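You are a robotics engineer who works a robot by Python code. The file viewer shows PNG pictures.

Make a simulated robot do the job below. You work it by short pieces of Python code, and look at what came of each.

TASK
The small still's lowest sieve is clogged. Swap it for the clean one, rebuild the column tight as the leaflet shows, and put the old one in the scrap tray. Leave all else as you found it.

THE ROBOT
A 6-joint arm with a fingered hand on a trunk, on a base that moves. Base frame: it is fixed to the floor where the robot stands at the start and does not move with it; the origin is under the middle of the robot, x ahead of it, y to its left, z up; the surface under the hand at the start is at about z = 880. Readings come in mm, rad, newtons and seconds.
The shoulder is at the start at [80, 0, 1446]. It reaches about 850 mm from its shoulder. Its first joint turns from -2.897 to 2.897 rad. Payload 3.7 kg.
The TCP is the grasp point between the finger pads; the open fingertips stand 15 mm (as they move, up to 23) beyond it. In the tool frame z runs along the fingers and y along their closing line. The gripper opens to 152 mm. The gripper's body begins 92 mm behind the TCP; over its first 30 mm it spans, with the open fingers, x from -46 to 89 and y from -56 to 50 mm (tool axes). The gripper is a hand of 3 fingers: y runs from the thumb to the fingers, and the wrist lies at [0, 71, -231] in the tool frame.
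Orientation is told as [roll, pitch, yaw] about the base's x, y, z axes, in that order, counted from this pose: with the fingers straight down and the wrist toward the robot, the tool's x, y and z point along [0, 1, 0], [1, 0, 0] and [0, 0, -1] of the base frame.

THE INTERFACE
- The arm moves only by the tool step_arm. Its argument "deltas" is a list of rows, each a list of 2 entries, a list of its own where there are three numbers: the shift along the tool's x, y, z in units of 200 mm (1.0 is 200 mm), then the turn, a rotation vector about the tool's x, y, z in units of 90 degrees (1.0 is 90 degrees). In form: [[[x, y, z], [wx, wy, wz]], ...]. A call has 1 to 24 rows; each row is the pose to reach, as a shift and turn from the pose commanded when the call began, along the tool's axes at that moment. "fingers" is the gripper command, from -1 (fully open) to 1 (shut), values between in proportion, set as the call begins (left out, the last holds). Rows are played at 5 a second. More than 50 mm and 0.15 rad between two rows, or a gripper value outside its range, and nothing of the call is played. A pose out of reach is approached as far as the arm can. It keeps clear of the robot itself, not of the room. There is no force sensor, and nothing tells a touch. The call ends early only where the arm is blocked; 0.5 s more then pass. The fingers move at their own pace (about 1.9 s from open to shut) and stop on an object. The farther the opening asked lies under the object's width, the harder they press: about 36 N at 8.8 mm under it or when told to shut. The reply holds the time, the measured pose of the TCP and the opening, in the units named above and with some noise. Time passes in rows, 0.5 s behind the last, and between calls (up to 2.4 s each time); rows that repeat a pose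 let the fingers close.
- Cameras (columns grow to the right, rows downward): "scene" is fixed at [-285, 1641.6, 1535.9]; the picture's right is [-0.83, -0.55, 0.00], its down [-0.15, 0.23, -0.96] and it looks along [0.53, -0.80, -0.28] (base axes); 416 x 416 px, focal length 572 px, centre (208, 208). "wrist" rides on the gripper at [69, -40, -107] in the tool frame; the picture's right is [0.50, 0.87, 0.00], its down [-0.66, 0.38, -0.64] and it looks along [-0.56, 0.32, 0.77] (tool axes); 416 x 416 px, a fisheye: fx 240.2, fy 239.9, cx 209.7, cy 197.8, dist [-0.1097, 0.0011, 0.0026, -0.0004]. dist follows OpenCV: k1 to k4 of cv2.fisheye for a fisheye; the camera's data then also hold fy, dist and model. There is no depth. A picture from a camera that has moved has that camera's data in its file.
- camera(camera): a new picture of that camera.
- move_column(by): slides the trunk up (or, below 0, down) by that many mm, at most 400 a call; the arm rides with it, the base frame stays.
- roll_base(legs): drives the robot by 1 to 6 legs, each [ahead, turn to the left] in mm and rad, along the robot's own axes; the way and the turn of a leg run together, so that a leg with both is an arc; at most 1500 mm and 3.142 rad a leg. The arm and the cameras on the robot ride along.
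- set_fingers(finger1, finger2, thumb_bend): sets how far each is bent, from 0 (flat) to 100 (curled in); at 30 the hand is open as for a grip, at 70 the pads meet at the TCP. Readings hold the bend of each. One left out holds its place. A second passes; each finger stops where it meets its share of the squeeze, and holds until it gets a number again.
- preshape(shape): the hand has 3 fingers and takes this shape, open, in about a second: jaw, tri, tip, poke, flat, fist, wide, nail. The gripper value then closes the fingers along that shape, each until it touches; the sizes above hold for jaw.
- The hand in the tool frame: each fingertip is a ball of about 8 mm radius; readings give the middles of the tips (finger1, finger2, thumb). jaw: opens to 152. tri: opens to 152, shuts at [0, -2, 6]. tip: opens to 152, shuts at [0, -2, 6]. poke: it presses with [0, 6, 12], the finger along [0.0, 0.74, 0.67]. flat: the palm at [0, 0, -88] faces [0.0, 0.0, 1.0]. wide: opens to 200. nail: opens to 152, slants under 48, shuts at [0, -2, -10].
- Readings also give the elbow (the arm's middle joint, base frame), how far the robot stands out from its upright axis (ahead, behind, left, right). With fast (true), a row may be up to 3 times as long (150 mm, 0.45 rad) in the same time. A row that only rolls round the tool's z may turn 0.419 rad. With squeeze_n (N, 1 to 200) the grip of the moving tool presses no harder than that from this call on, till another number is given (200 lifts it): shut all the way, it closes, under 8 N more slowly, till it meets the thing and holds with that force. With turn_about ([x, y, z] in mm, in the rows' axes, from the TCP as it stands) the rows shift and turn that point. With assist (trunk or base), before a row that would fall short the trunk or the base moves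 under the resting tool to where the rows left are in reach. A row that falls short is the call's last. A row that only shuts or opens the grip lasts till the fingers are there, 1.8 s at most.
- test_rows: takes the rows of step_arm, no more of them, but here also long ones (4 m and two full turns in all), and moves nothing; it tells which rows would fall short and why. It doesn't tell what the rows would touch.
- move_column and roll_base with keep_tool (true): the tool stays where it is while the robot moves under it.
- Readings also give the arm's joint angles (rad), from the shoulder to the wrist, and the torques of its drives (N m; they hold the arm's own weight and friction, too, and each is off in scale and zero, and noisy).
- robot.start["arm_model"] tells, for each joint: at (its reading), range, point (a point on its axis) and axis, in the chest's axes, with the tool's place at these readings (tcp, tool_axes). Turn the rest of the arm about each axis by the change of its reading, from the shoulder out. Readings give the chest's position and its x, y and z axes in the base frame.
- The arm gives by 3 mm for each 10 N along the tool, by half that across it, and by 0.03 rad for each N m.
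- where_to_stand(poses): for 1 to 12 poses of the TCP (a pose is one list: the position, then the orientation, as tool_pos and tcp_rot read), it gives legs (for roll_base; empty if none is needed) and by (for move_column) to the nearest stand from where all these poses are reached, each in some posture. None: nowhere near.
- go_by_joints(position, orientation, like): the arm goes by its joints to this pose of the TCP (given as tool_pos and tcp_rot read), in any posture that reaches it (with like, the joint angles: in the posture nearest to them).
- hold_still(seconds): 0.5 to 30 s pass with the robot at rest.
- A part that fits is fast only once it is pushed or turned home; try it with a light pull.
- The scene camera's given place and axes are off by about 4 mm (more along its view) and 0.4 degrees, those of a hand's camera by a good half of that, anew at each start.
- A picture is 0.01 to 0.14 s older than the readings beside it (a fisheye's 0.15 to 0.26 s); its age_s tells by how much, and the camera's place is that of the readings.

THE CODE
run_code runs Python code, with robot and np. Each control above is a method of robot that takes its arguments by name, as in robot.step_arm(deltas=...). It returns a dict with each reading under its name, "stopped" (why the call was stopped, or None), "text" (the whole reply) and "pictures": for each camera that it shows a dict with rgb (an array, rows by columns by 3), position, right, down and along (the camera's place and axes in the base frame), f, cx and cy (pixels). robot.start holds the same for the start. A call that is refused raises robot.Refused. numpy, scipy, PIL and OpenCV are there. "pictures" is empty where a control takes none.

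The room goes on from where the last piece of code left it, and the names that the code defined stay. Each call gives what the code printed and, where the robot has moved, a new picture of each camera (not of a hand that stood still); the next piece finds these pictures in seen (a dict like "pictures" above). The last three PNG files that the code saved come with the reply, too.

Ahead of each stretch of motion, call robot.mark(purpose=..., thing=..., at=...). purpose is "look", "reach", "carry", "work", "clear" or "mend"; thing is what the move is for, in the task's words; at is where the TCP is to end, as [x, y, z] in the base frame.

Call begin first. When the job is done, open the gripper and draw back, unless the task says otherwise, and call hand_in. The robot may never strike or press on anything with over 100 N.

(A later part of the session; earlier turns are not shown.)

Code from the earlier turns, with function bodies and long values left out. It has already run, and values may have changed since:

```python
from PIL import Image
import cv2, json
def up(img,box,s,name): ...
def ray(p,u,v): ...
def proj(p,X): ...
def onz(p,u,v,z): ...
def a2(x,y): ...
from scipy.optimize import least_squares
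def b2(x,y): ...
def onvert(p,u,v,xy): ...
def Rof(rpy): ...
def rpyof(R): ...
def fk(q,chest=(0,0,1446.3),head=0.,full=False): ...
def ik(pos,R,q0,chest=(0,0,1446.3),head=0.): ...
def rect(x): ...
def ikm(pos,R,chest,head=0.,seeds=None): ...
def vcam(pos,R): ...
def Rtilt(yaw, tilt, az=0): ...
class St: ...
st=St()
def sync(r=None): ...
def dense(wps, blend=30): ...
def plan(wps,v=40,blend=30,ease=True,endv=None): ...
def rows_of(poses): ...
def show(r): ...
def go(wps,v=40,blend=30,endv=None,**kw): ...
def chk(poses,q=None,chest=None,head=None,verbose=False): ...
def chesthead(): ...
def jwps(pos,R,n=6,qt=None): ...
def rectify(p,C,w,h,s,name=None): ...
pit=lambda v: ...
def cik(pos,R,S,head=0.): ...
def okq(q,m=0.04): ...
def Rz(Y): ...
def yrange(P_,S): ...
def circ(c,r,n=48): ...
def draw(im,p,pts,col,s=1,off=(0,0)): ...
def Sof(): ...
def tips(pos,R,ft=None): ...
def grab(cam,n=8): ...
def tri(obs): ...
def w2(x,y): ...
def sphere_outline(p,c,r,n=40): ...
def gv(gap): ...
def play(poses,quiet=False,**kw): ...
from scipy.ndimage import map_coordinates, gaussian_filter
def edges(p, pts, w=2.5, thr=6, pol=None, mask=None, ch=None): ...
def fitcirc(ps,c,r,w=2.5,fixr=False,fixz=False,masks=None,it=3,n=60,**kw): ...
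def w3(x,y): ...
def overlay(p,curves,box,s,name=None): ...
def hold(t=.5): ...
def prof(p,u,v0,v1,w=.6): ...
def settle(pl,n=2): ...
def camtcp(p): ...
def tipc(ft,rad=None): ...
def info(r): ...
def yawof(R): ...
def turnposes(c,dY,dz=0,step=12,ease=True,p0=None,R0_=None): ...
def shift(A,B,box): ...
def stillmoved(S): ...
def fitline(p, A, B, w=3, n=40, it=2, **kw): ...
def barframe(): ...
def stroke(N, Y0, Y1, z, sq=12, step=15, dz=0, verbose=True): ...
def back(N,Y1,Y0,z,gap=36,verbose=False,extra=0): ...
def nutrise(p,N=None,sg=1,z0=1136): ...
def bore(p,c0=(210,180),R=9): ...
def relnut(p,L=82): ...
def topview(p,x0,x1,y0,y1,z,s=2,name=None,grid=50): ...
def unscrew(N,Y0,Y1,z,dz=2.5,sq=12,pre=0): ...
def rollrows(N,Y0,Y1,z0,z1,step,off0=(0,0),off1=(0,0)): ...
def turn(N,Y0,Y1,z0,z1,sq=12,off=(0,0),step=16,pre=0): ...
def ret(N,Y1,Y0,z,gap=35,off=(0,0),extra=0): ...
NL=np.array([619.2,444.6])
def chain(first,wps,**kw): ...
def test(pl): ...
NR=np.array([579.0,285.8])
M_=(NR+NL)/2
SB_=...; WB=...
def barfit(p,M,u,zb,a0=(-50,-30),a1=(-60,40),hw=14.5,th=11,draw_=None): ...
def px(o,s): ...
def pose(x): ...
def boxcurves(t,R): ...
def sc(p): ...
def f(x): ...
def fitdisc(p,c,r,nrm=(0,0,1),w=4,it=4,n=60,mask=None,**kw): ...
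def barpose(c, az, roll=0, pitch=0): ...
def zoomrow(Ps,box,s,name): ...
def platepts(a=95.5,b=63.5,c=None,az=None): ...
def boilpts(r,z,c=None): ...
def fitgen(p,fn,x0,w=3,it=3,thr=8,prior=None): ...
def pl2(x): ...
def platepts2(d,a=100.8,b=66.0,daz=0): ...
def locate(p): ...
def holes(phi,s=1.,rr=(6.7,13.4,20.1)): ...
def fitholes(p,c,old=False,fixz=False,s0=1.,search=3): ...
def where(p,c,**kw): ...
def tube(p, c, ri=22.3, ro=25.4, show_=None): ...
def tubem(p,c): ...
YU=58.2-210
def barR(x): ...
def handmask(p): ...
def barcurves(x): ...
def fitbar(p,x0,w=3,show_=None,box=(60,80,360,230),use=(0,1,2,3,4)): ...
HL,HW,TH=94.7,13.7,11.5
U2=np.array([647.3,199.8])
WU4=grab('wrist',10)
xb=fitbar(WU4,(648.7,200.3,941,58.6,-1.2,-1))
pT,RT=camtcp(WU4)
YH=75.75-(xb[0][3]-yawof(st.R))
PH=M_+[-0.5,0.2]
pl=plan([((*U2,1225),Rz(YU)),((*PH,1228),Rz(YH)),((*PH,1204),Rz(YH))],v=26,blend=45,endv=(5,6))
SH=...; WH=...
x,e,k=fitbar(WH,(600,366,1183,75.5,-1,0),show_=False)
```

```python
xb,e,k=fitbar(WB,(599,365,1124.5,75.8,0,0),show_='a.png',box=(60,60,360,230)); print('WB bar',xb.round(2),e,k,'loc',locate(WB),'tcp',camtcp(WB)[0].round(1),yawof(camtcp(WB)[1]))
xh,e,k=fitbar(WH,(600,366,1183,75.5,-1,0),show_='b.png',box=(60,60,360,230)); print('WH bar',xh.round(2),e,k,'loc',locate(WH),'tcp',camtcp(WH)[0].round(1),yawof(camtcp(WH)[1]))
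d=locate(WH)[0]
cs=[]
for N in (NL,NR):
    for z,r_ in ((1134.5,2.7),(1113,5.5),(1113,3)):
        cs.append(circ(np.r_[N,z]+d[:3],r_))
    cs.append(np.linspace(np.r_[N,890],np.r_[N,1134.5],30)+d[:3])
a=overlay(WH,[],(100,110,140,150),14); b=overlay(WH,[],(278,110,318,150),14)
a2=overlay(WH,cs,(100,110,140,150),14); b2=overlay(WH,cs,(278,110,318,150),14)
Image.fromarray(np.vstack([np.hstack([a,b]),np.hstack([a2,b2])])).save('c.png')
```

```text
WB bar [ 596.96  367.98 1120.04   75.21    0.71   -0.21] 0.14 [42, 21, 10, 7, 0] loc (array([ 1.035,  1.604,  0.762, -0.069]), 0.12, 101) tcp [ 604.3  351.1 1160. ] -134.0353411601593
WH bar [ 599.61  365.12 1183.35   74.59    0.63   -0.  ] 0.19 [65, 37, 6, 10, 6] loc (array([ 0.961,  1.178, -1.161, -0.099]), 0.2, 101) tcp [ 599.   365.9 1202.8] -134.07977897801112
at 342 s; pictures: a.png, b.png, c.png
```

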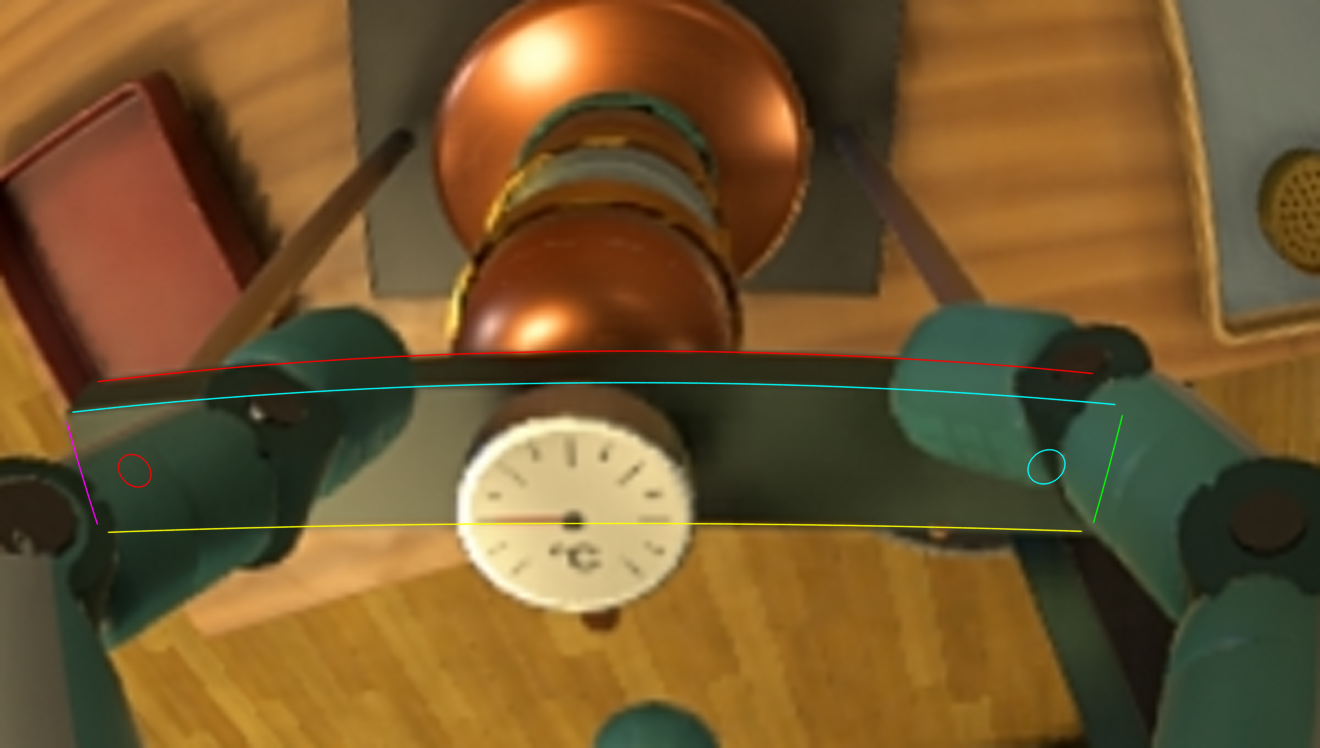

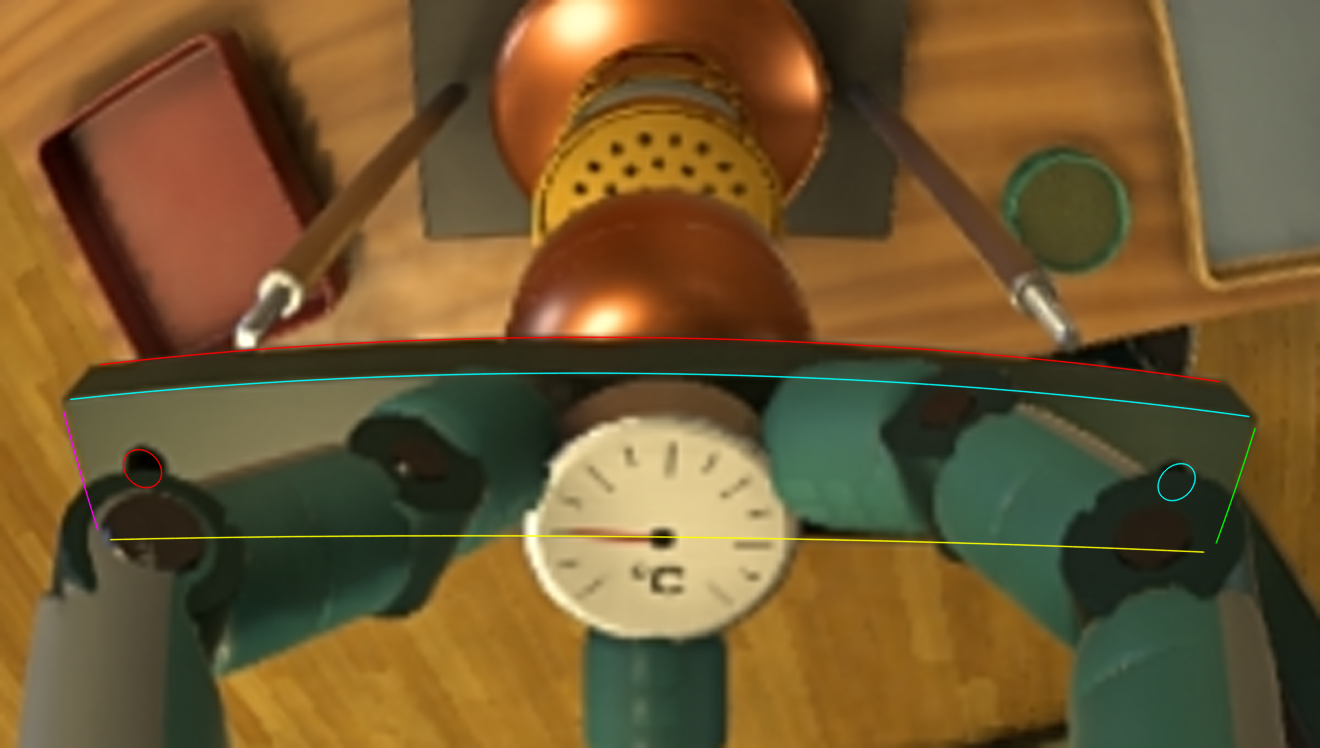

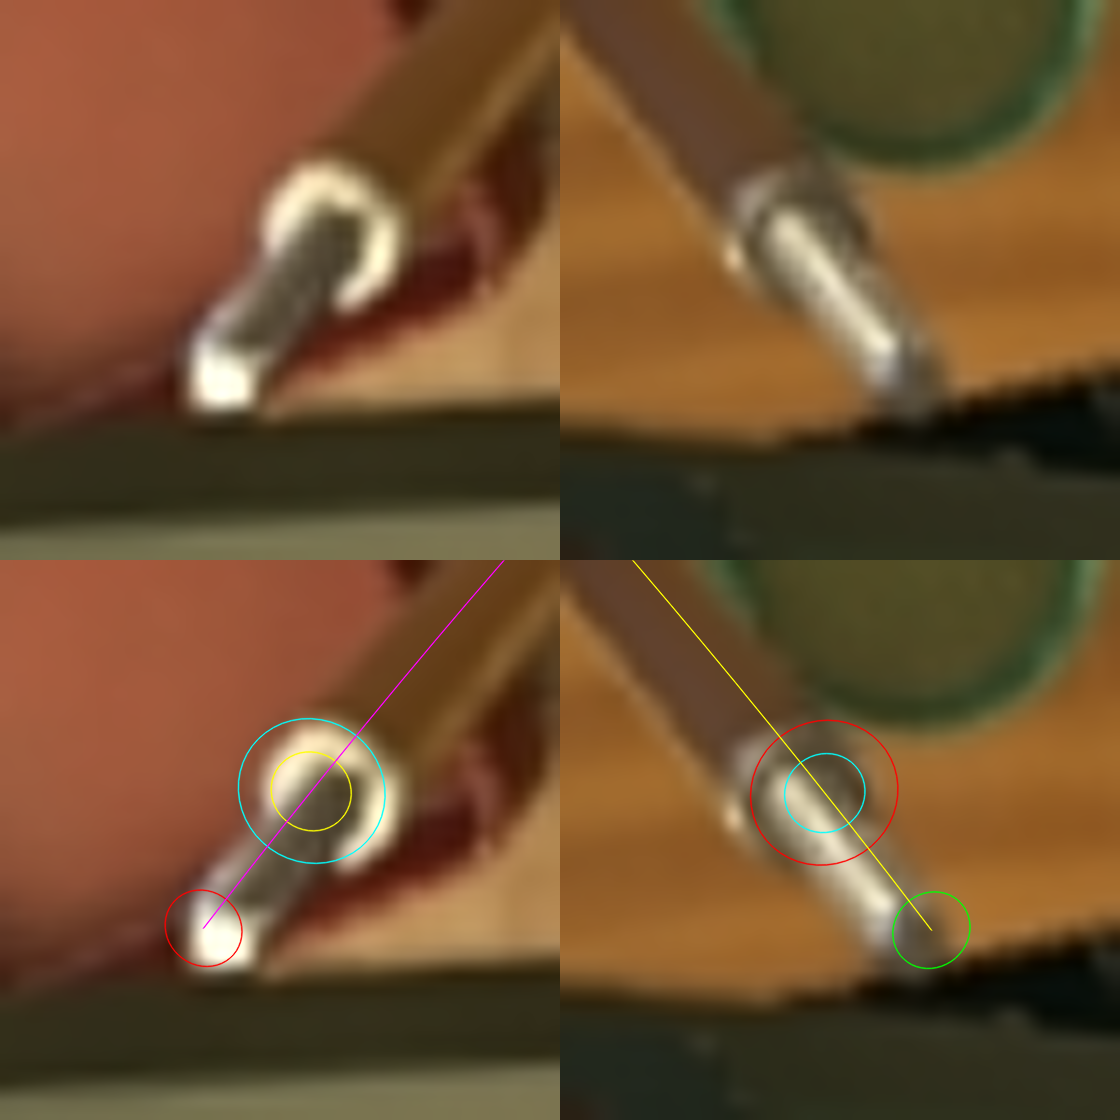

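```python
o=np.array(WH['position']); print(o.round(1))
def azel(p,uv):
    d=ray(p,*uv); return np.degrees(np.arctan2(d[1],d[0])), np.degrees(np.arctan2(np.hypot(d[0],d[1]),-d[2]))
pts={'Ltip':(115.4,136.8),'Lsh':(123.3,126.3),'Rtip':(302.1,136.3),'Rsh':(294.6,126.5)}
for k,v in pts.items(): print(k,np.round(azel(WH,v),2), onz(WH,*v,(1134.5 if 'tip' in k else 1113)-1.16).round(2))
for sg in (1,-1):
    H=xh[:3]+barR(xh)@[0,sg*82,0]; dd=H-o; print('hole',H.round(2),np.degrees(np.arctan2(dd[1],dd[0])).round(2))
for a,b in (('Ltip','Rtip'),('Lsh','Rsh')):
    for z in ((1134.5,1132,1130) if 'tip' in a else (1113,1110,1108)):
        A=onz(WH,*pts[a],z-1.16);B=onz(WH,*pts[b],z-1.16); print(a,z,((A+B)/2).round(2),round(np.linalg.norm(A-B)/2,2),round(np.degrees(np.arctan2(*(A-B)[[1,0]])),2))
a=overlay(WH,[],(72,145,112,185),14); b=overlay(WH,[],(308,145,348,185),14)
cs=[xh[:3]+circ((0,sg*82,0),3.6)@barR(xh).T for sg in(1,-1)]+barcurves(xh)
a2=overlay(WH,cs,(72,145,112,185),14); b2=overlay(WH,cs,(308,145,348,185),14)
im=np.vstack([np.hstack([a,b]),np.hstack([a2,b2])]); Image.fromarray((255*(im/255.)**.6).astype(np.uint8)).save('a.png')
a=overlay(WH,[],(145,65,185,105),14); b=overlay(WH,[],(238,65,278,105),14)
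im=np.hstack([a,b]); Image.fromarray((255*(im/255.)**.6).astype(np.uint8)).save('b.png')
overlay(SH,[],(150,150,240,240),13,'c.png');
```

```text
[ 676.5  346.6 1309.7]
Ltip [120.4   32.88] [ 618.81  444.91 1133.34]
Lsh [120.33  29.78] [ 619.33  444.33 1111.84]
Rtip [-149.14   32.54] [ 579.9   288.88 1133.34]
Rsh [-149.16   29.63] [ 579.87  288.9  1111.84]
hole [ 621.4   444.17 1184.24] 119.46
hole [ 577.82  286.08 1182.45] -148.48
Ltip 1134.5 [ 599.36  366.9  1133.34] 80.4 75.99
Ltip 1132 [ 598.26  367.19 1130.84] 81.54 75.99
Ltip 1130 [ 597.39  367.42 1128.84] 82.46 75.99
Lsh 1113 [ 599.6   366.61 1111.84] 80.18 75.75
Lsh 1110 [ 598.43  366.92 1108.84] 81.4 75.75
Lsh 1108 [ 597.66  367.12 1106.84] 82.21 75.75
at 342 s; pictures: a.png, b.png, c.png
```

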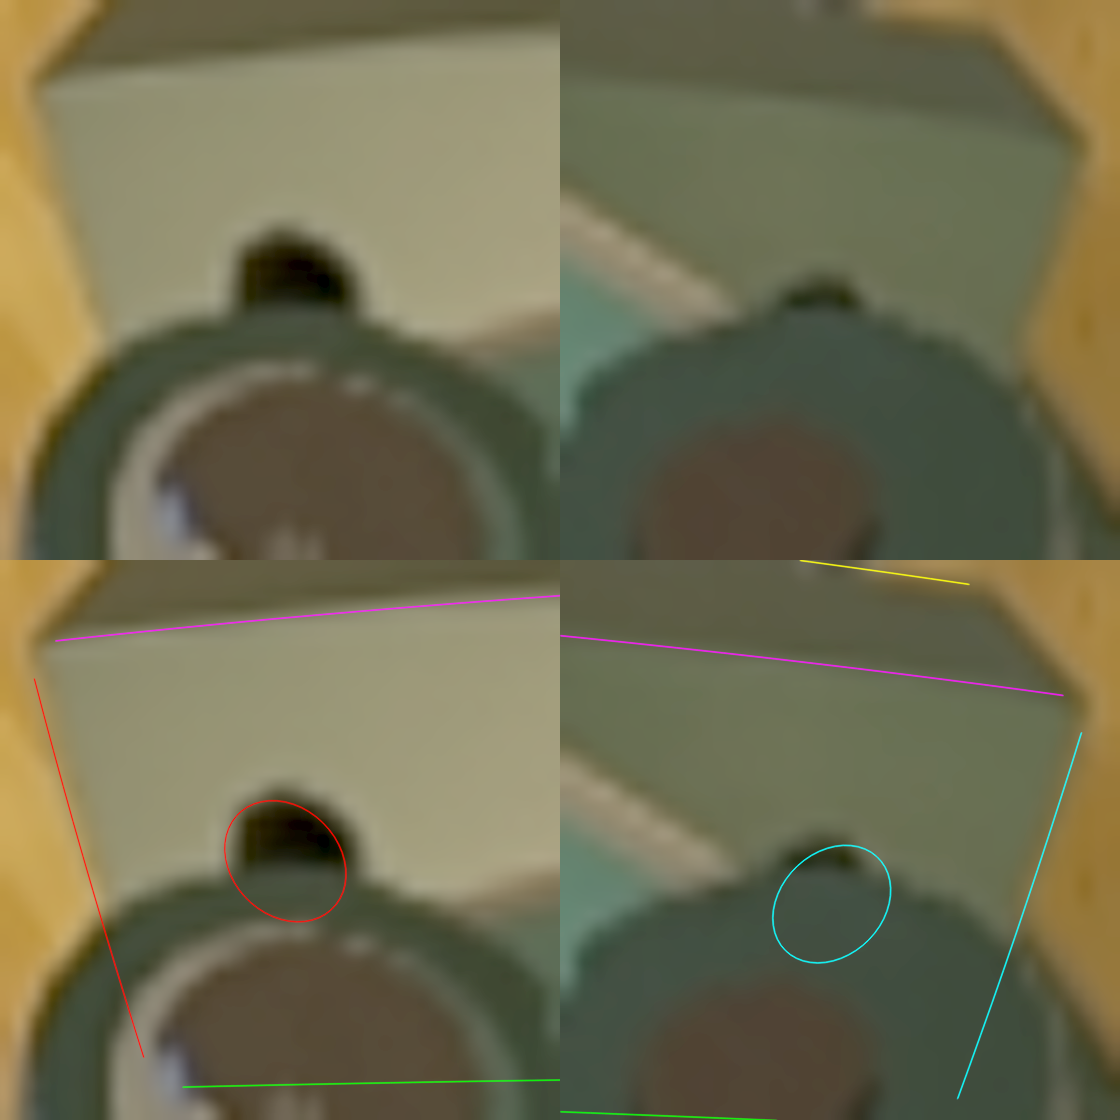

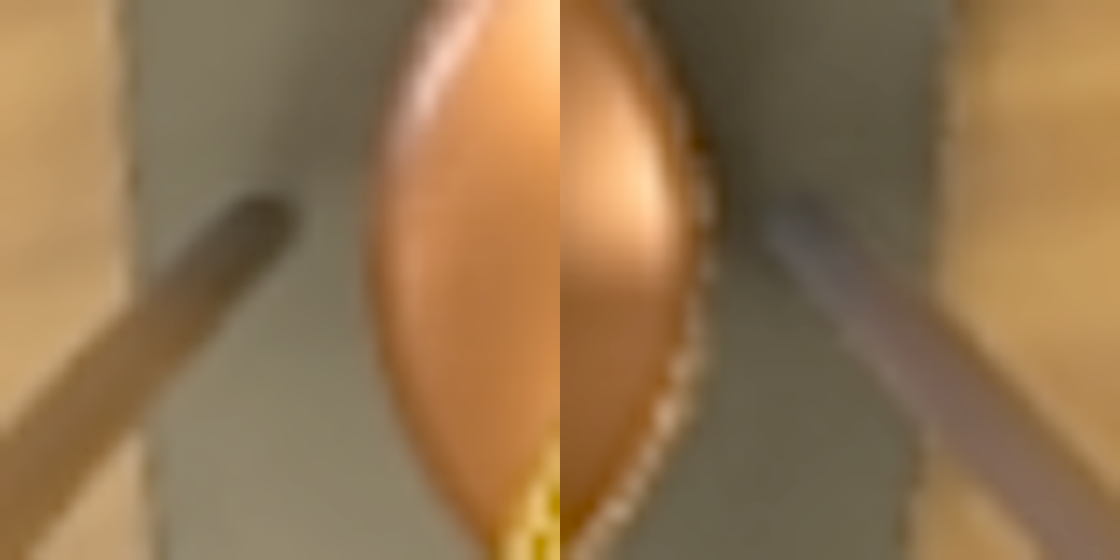

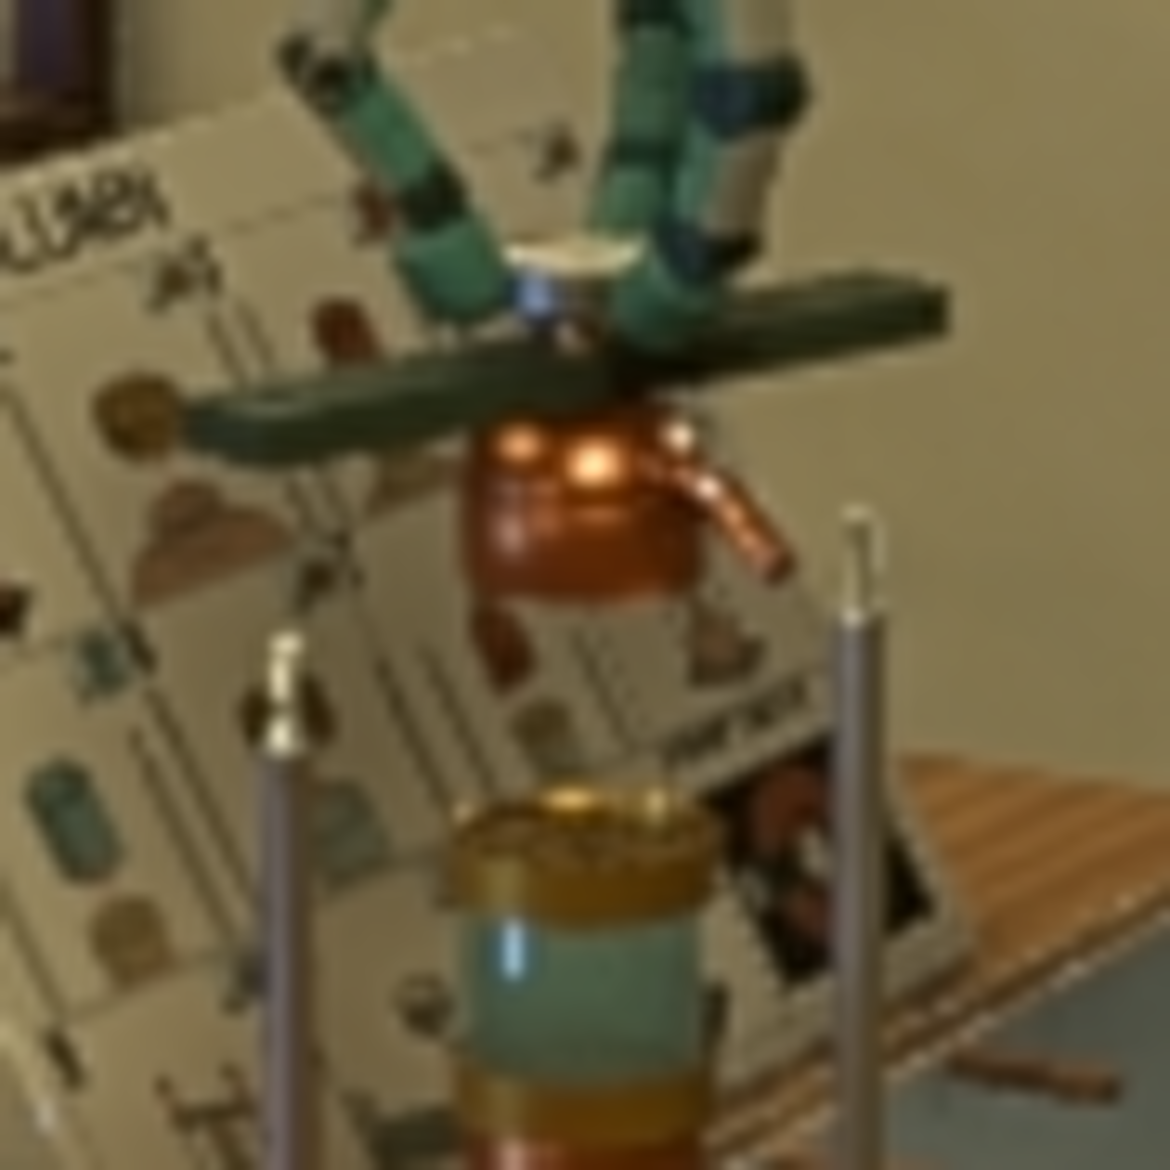

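```python
def rodaz(p,N,z0=930,z1=1095,r_=5.0):
    # centre line of a rod: symmetric edge search
    o=np.array(p['position']); out=[]
    F=gaussian_filter(p['f64'],(.6,.6,0)); hm=handmask(p)
    for z in np.linspace(z0,z1,24):
        d=np.array(N)-o[:2]; D=np.linalg.norm(d); a0=np.arctan2(d[1],d[0]); da=np.radians(np.arange(-5,5.01,.05))
        X=np.c_[o[0]+D*np.cos(a0+da),o[1]+D*np.sin(a0+da),np.full(len(da),z)]; uv=proj(p,X)
        if hm[uv[:,1].astype(int).clip(0,415),uv[:,0].astype(int).clip(0,415)].any(): continue
        g=np.stack([map_coordinates(F[...,c],[uv[:,1],uv[:,0]],order=3) for c in range(3)],-1)
        G=np.linalg.norm(np.gradient(g,axis=0),axis=1); h=int(round(np.degrees(r_/D)/.05))
        i=np.argmax(G[:100-h//3]); j=100+h//3+np.argmax(G[100+h//3:])
        out.append((z,np.degrees(a0+(da[i]+da[j])/2),D*(da[j]-da[i])))
    return np.array(out)
for N in (NL,NR):
    a=rodaz(WH,np.array(N)+[0,1.5]); print(np.median(a[:,1]).round(2),np.median(a[:,2]).round(2),a[:,1].round(1))
robot.mark(purpose="carry",thing="head with bar and gauge",at=[597.6,366.7,1144])
PH2=np.array([597.6,366.7]); YH2=-133.1
pl=settle(plan([(np.r_[PH2,1192],Rz(YH2)),(np.r_[PH2,1172],Rz(YH2))],v=9,blend=6),2)
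r=play(pl,fingers=1,squeeze_n=22); info(r)
WI=grab('wrist'); SI=grab('scene')
xi,e,k=fitbar(WI,(598.5,366.7,1152,75.7,.5,0),show_='a.png',box=(60,60,360,230)); print('bar',xi.round(2),e,k,'loc',locate(WI),'tcp',camtcp(WI)[0].round(1),yawof(camtcp(WI)[1]))
overlay(SI,[],(150,160,240,250),13,'c.png');
```

```text
120.21 10.47 [120.1 119.  119.6 120.1 120.2 120.2 120.2 120.1 120.2 120.2 120.3 120.3 120.3 120.3 120.3 120.4 119.3 120.2 121.  121.2 120.2 120.5 120.4 121.4]
-149.09 11.25 [-147.8 -148.1 -148.8 -149.2 -149.1 -149.2 -149.3 -149.3 -149.6 -150.  -149.1 -149.1 -149.1 -149.1 -149.1 -149.1 -149.1 -149.1 -147.6 -147.7 -148.4 -148.6
 -148.8 -148.9]
t 343.7 pos [597.4, 366.5, 1170.1] rot [  -0.1   -0.1 -133.1] gap 31.3 bend [62.0, 64.0, 62.0] stopped None
   q [0.246, 0.681, 0.0, 1.712, 0.239, -1.728, 2.89] err [-0.2 -0.2 -1.9] [-0.01  0.16  0.  ] chest [86.8, 71.6, 1477.1]
   tips [[20.2, 12.4, 5.6], [-18.1, 10.8, 5.2], [0.1, -22.7, 6.6]] centre [ 1.5 -0.2] dia 29.0 world [ 598.7  365.6 1164.1] tq [0.8, 15.51, 0.35, 2.26, 0.16, 0.91, 0.0]
bar [ 597.63  365.15 1151.77   75.15    1.87   -0.46] 0.18 [67, 36, 7, 9, 7] loc (array([ 0.38 ,  0.886, -0.887, -0.093]), 0.19, 101) tcp [ 597.2  366.9 1171.2] -133.01686294700204
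at 344 s; pictures: scene, wrist, a.png, c.png
```

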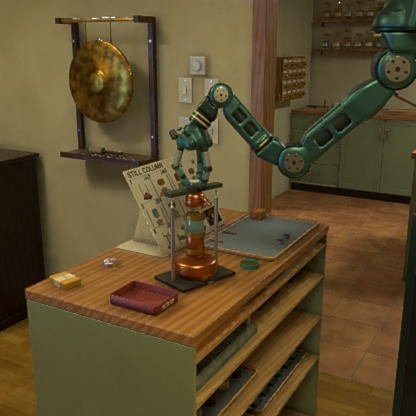

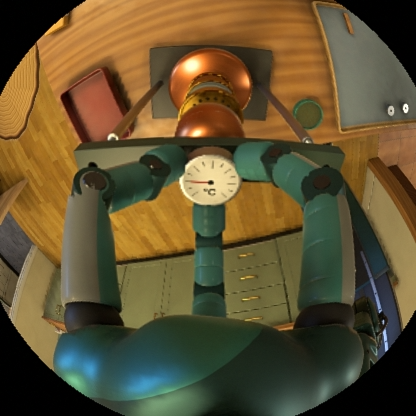

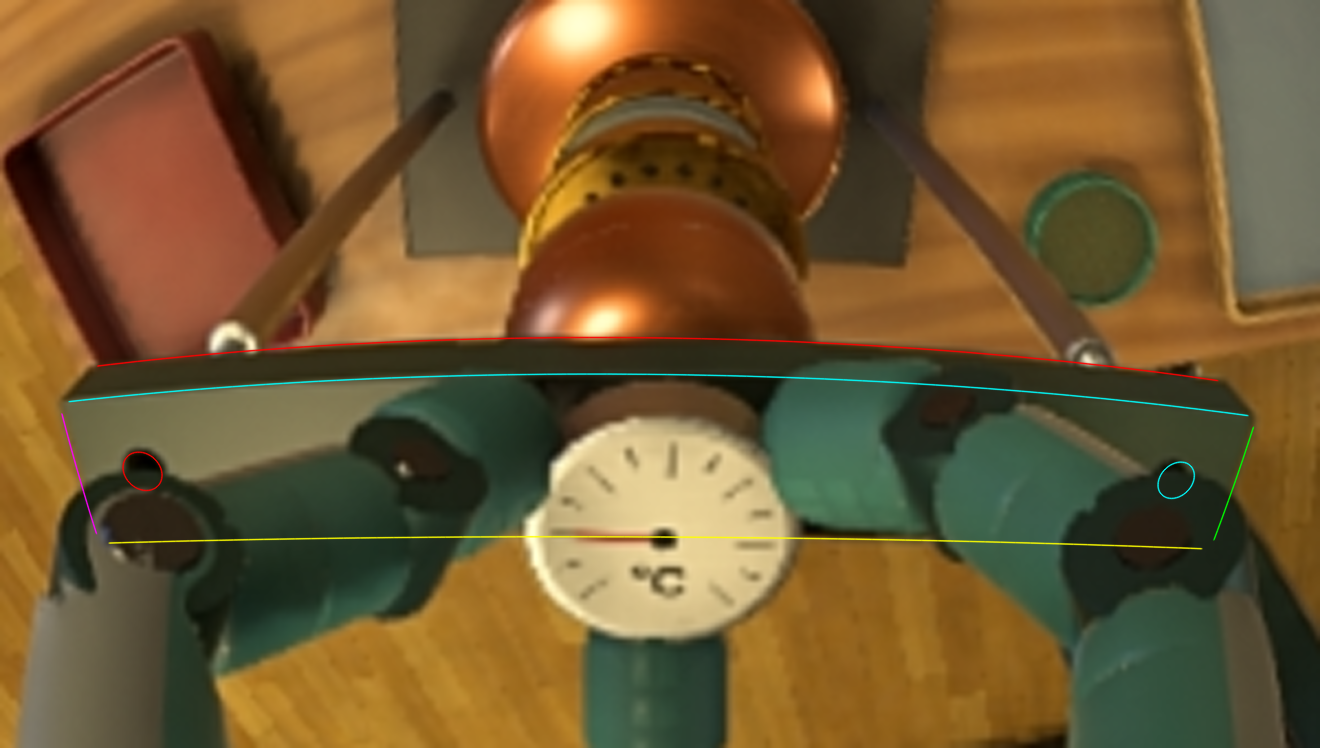

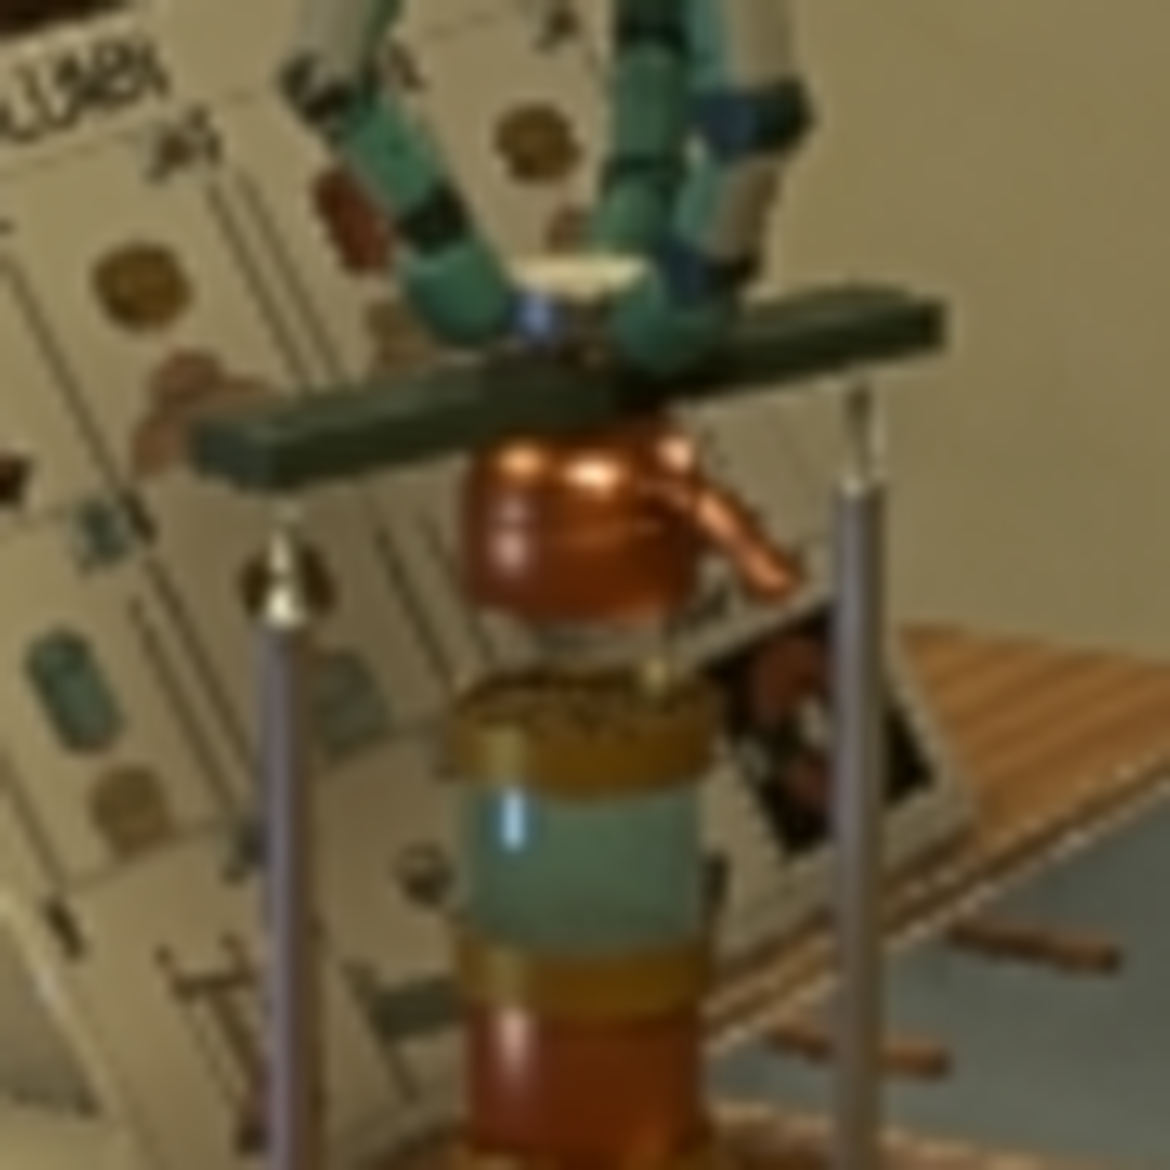

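```python
o=np.array(WI['position']); print(o.round(1))
for N in (NL,NR):
    a=rodaz(WI,np.array(N)+[0,1.]); print(np.median(a[:,1]).round(2),np.median(a[:,2]).round(2),a[:,1].round(1))
HPX={}
for sg,dp in ((1,(.8,-.5)),(-1,(-.8,-.7))):
    HPX[sg]=proj(WH,xh[:3]+barR(xh)@[0,sg*82,0])+dp; print(sg,HPX[sg].round(2),np.round(azel(WH,HPX[sg]),2),np.round(azel(WI,HPX[sg]),2),onz(WI,*HPX[sg],o[2]-124.8).round(1))
rows=[]
for p in (WH,WI):
    a=overlay(p,[],(70,130,130,175),10); b=overlay(p,[],(290,130,350,175),10); rows.append(np.hstack([a,b]))
im=np.vstack(rows); Image.fromarray((255*(im/255.)**.6).astype(np.uint8)).save('a.png')
# shift of the bar's edges between the two pictures
for box in ((78,143,112,160),(312,147,347,166),(190,180,235,200)):
    x0,y0,x1,y1=box; A=WH['f64'][y0:y1,x0:x1].mean(2).astype(np.float32); B=WI['f64'][y0:y1,x0:x1].mean(2).astype(np.float32)
    try: cc,W=cv2.findTransformECC(A,B,np.eye(2,3,dtype=np.float32),cv2.MOTION_TRANSLATION,(3,100,1e-6),None,1); print(box,round(cc,3),W[:,2].round(2))
    except Exception as ex: print('ecc',box)
for S_,xx in ((SH,xh),(SI,xi)):
    pass
```

```text
[ 675.1  349.1 1278.1]
120.72 10.71 [120.7 119.6 120.  120.7 120.6 120.7 120.7 120.6 120.7 120.7 120.7 120.7 120.8 120.7 120.9 120.5 120.6 121.4 121.5 120.7 121.  120.3 121.2 120.9]
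-147.53 10.09 [-146.4 -146.6 -147.1 -147.5 -147.7 -148.  -147.9 -148.3 -147.6 -147.7 -147.6 -147.6 -147.6 -147.5 -147.5 -147.5 -146.  -146.3 -147.6 -147.3 -147.3 -147.4
 -147.5 -147.4]
1 [ 92.64 165.56] [119.61  41.56] [120.67  41.53] [ 618.7  444.2 1153.3]
-1 [326.16 168.42] [-148.59   42.04] [-147.49   42.05] [ 580.2  288.6 1153.3]
(78, 143, 112, 160) 0.936 [0.2  0.32]
(312, 147, 347, 166) 0.883 [-0.37 -0.28]
(190, 180, 235, 200) 0.945 [0.27 0.19]
at 344 s; pictures: a.png
```

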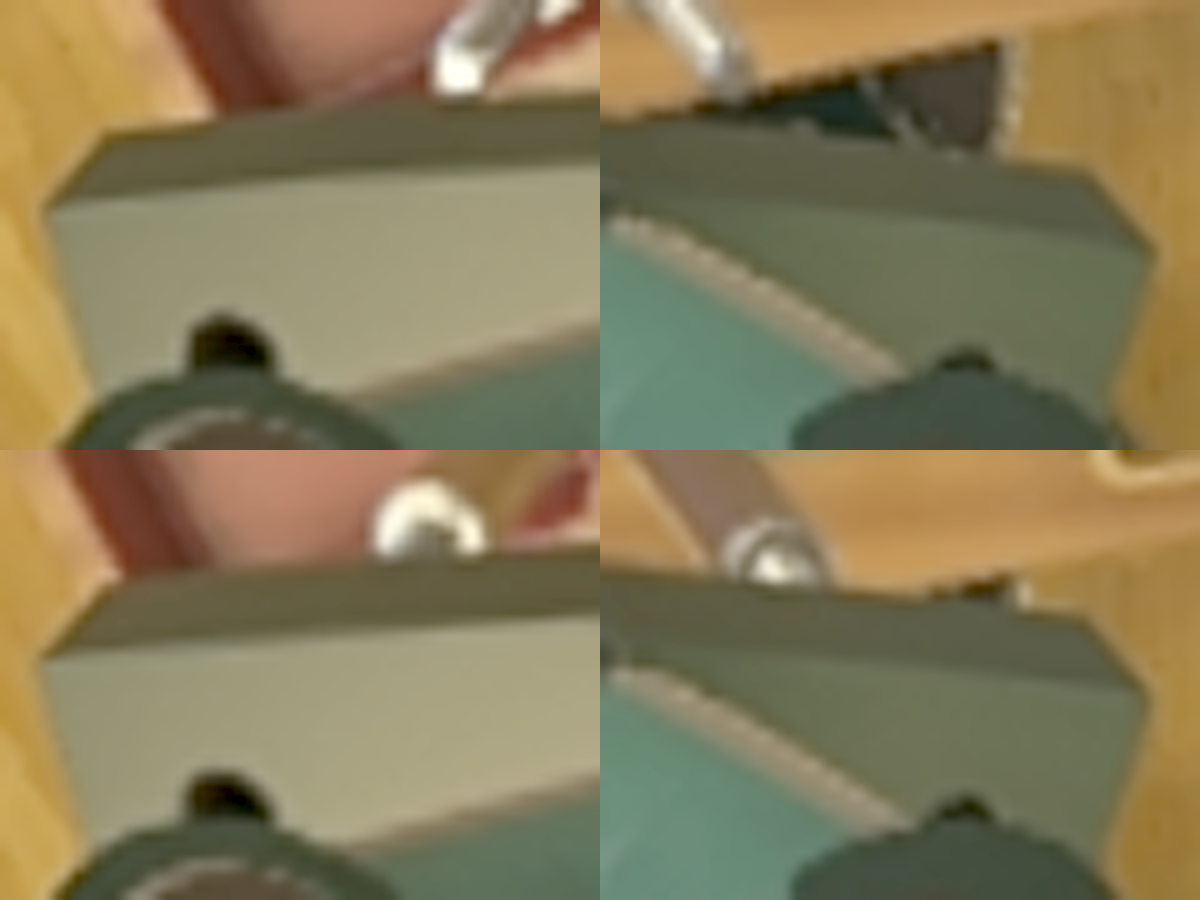

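```python
def barsil(x):
    R=barR(x); t=x[:3]
    # edges seen against the background from the scene camera (camera is on -x side of bar frame, +y end)
    segs=[((-HW,-HL+3,-TH),(-HW,-32,-TH),20),((-HW,38,-TH),(-HW,HL-3,-TH),20),((HW,-HL+3,0),(HW,-55,0),14),((HW,45,0),(HW,HL-3,0),16),
          ((HW-2,HL,-TH),(-HW+2,HL,-TH),8),((HW-2,-HL,0),(-HW+2,-HL,0),8),((HW,HL,-2),(HW,HL,-TH+2),5),((-HW,-HL,-2),(-HW,-HL,-TH+2),5)]
    return [t+np.linspace(a,b,k)@R.T for a,b,k in segs]
def fitsil(S,x0,name=None):
    p=sc(S); x=np.array(x0,float); al=np.array(p['along'])
    def full(y):
        z=np.array(x0,float); z[:3]+=y[0]*np.array(p['right'])+[0,0,y[1]]; z[3]+=y[2]; z[4]+=y[3]; return z
    y=np.zeros(4)
    for k in range(4):
        E=[edges(p,c,2.0 if k==0 else 1.3,thr=5) for c in barsil(full(y))]
        s=least_squares(lambda y:np.concatenate([((proj(p,c[e[0]])-e[1])*e[2]).sum(1) for c,e in zip(barsil(full(y)),E)]),y,loss='cauchy',f_scale=.25); y=s.x
    x=full(y)
    if name: overlay(p,barsil(x),(155,165,235,215),16,name)
    return x.round(2),np.median(np.abs(s.fun)).round(2),[len(e[0]) for e in E]
print('seated',fitsil(SB_,(599.1,365.2,1124.5,75.8,0,0),'a.png'))
print('SH',fitsil(SH,(600,364,1184,74.6,0,0)))
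print('SI',fitsil(SI,(599.1,365.2,1152.5,75.8,0,0),'b.png'))
```

```text
seated (array([ 599.22,  365.28, 1124.18,   74.78,   -0.24,    0.  ]), np.float64(0.1), [19, 20, 11, 12, 8, 7, 5, 5])
SH (array([ 600.81,  364.53, 1186.2 ,   74.3 ,   -0.2 ,    0.  ]), np.float64(0.12), [20, 20, 12, 15, 8, 8, 5, 5])
SI (array([ 599.96,  365.77, 1154.27,   74.41,   -0.04,    0.  ]), np.float64(0.15), [20, 20, 10, 12, 8, 8, 5, 5])
at 344 s; pictures: a.png, b.png
```

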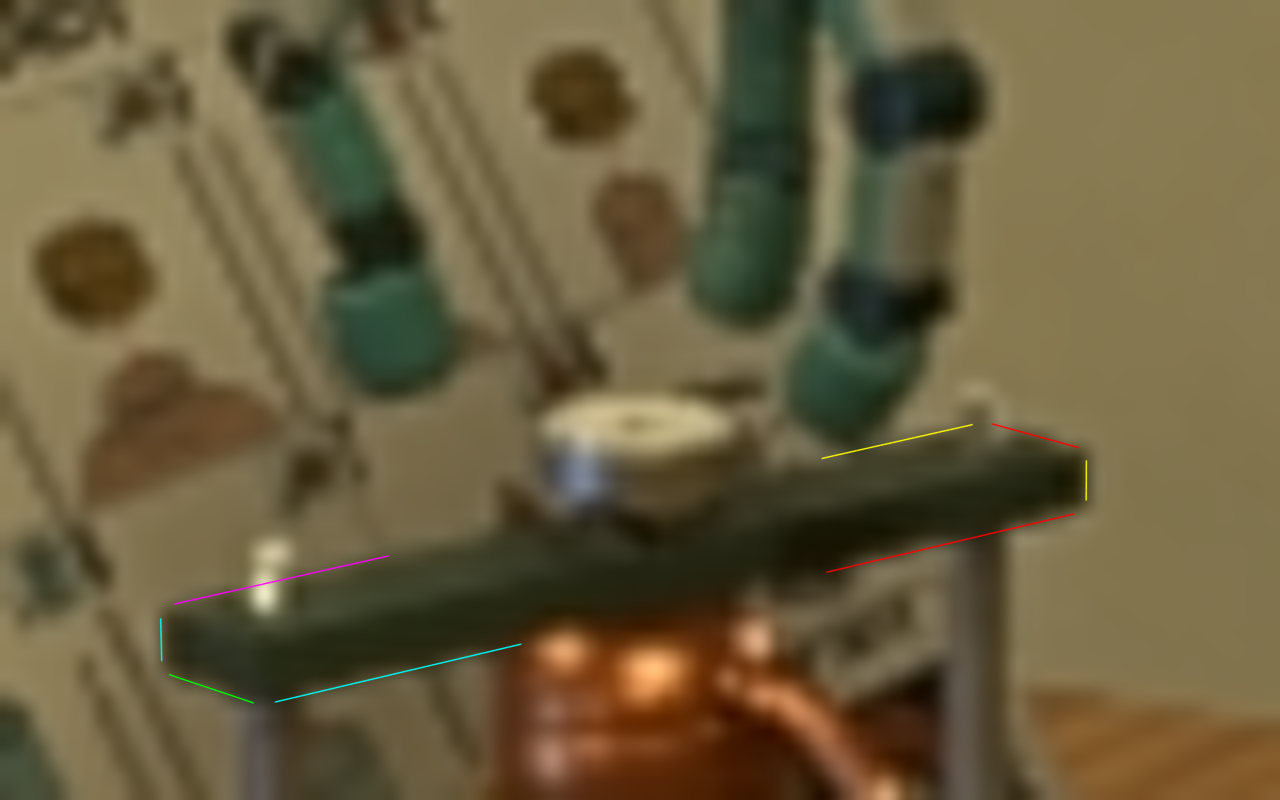

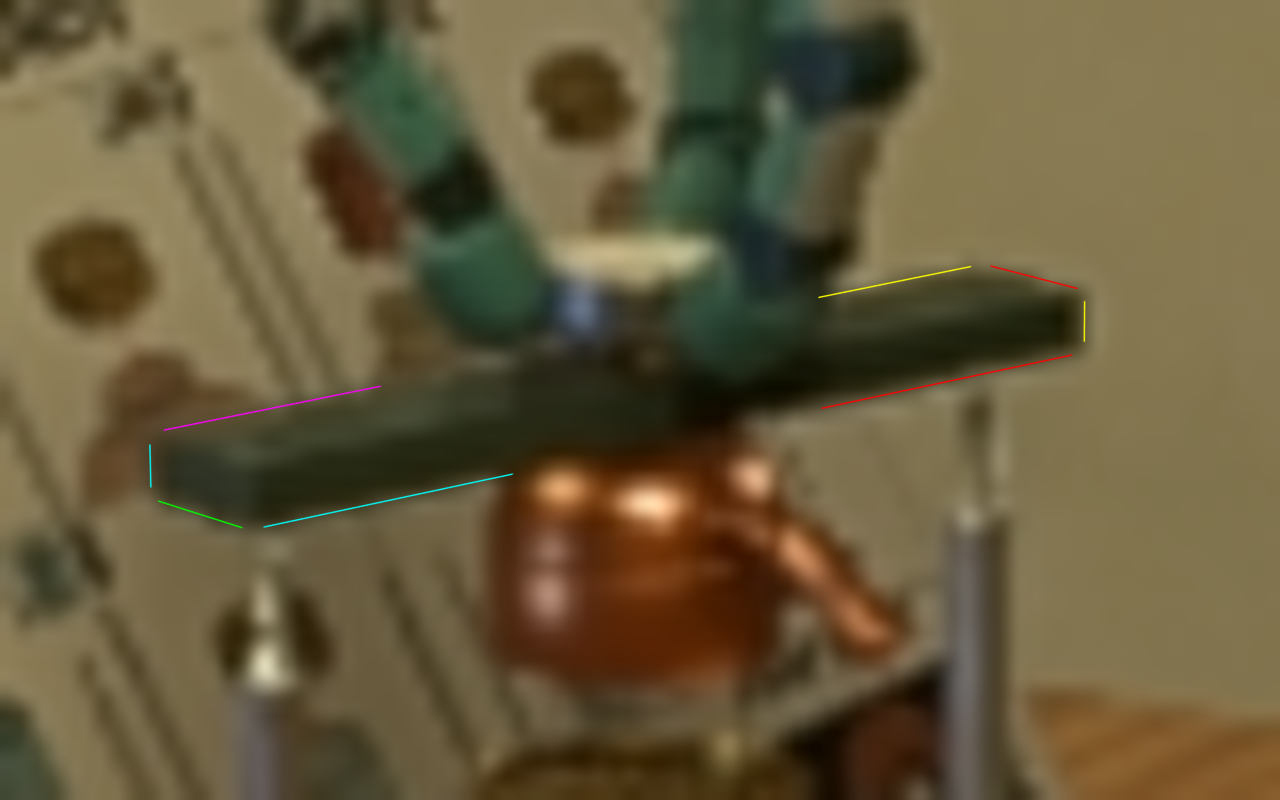

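```python
PH3=np.array([597.3,366.55]); YH3=-132.85
pl=[(np.r_[PH3,z],Rz(YH3)) for z in (1170.5,1168.5,1166.5,1164.5,1162.5,1161,1160)]
r=play(settle(pl,1),fingers=1,squeeze_n=22); info(r)
WJ=grab('wrist'); SJ=grab('scene')
print('SJ',fitsil(SJ,(599.1,365.2,1141.5,75.8,0,0),'b.png'))
rows=[]
for p in (WI,WJ):
    a=overlay(p,[],(70,130,130,175),10); b=overlay(p,[],(290,130,350,175),10); rows.append(np.hstack([a,b]))
im=np.vstack(rows); Image.fromarray((255*(im/255.)**.6).astype(np.uint8)).save('a.png')
overlay(WJ,[],(60,50,360,230),4.4,'c.png');
```

```text
t 345.8 pos [596.2, 367.6, 1160.1] rot [  -0.1   -0.1 -133.1] gap 31.3 bend [62.0, 64.0, 62.0] stopped None
   q [0.248, 0.66, 0.0, 1.705, 0.239, -1.698, 2.883] err [-1.1  1.1  0.1] [-0.01  0.16 -0.25] chest [86.7, 71.7, 1477.1]
   tips [[20.2, 12.4, 5.6], [-18.1, 10.8, 5.2], [0.1, -22.7, 6.6]] centre [ 1.5 -0.2] dia 29.0 world [ 597.5  366.7 1154.1] tq [0.97, 15.54, -0.15, 2.18, 0.09, 0.95, 0.02]
SJ (array([ 599.19,  365.26, 1142.98,   74.95,    0.18,    0.  ]), np.float64(0.2), [20, 19, 10, 14, 8, 8, 5, 5])
at 346 s; pictures: scene, wrist, b.png, a.png, c.png
```

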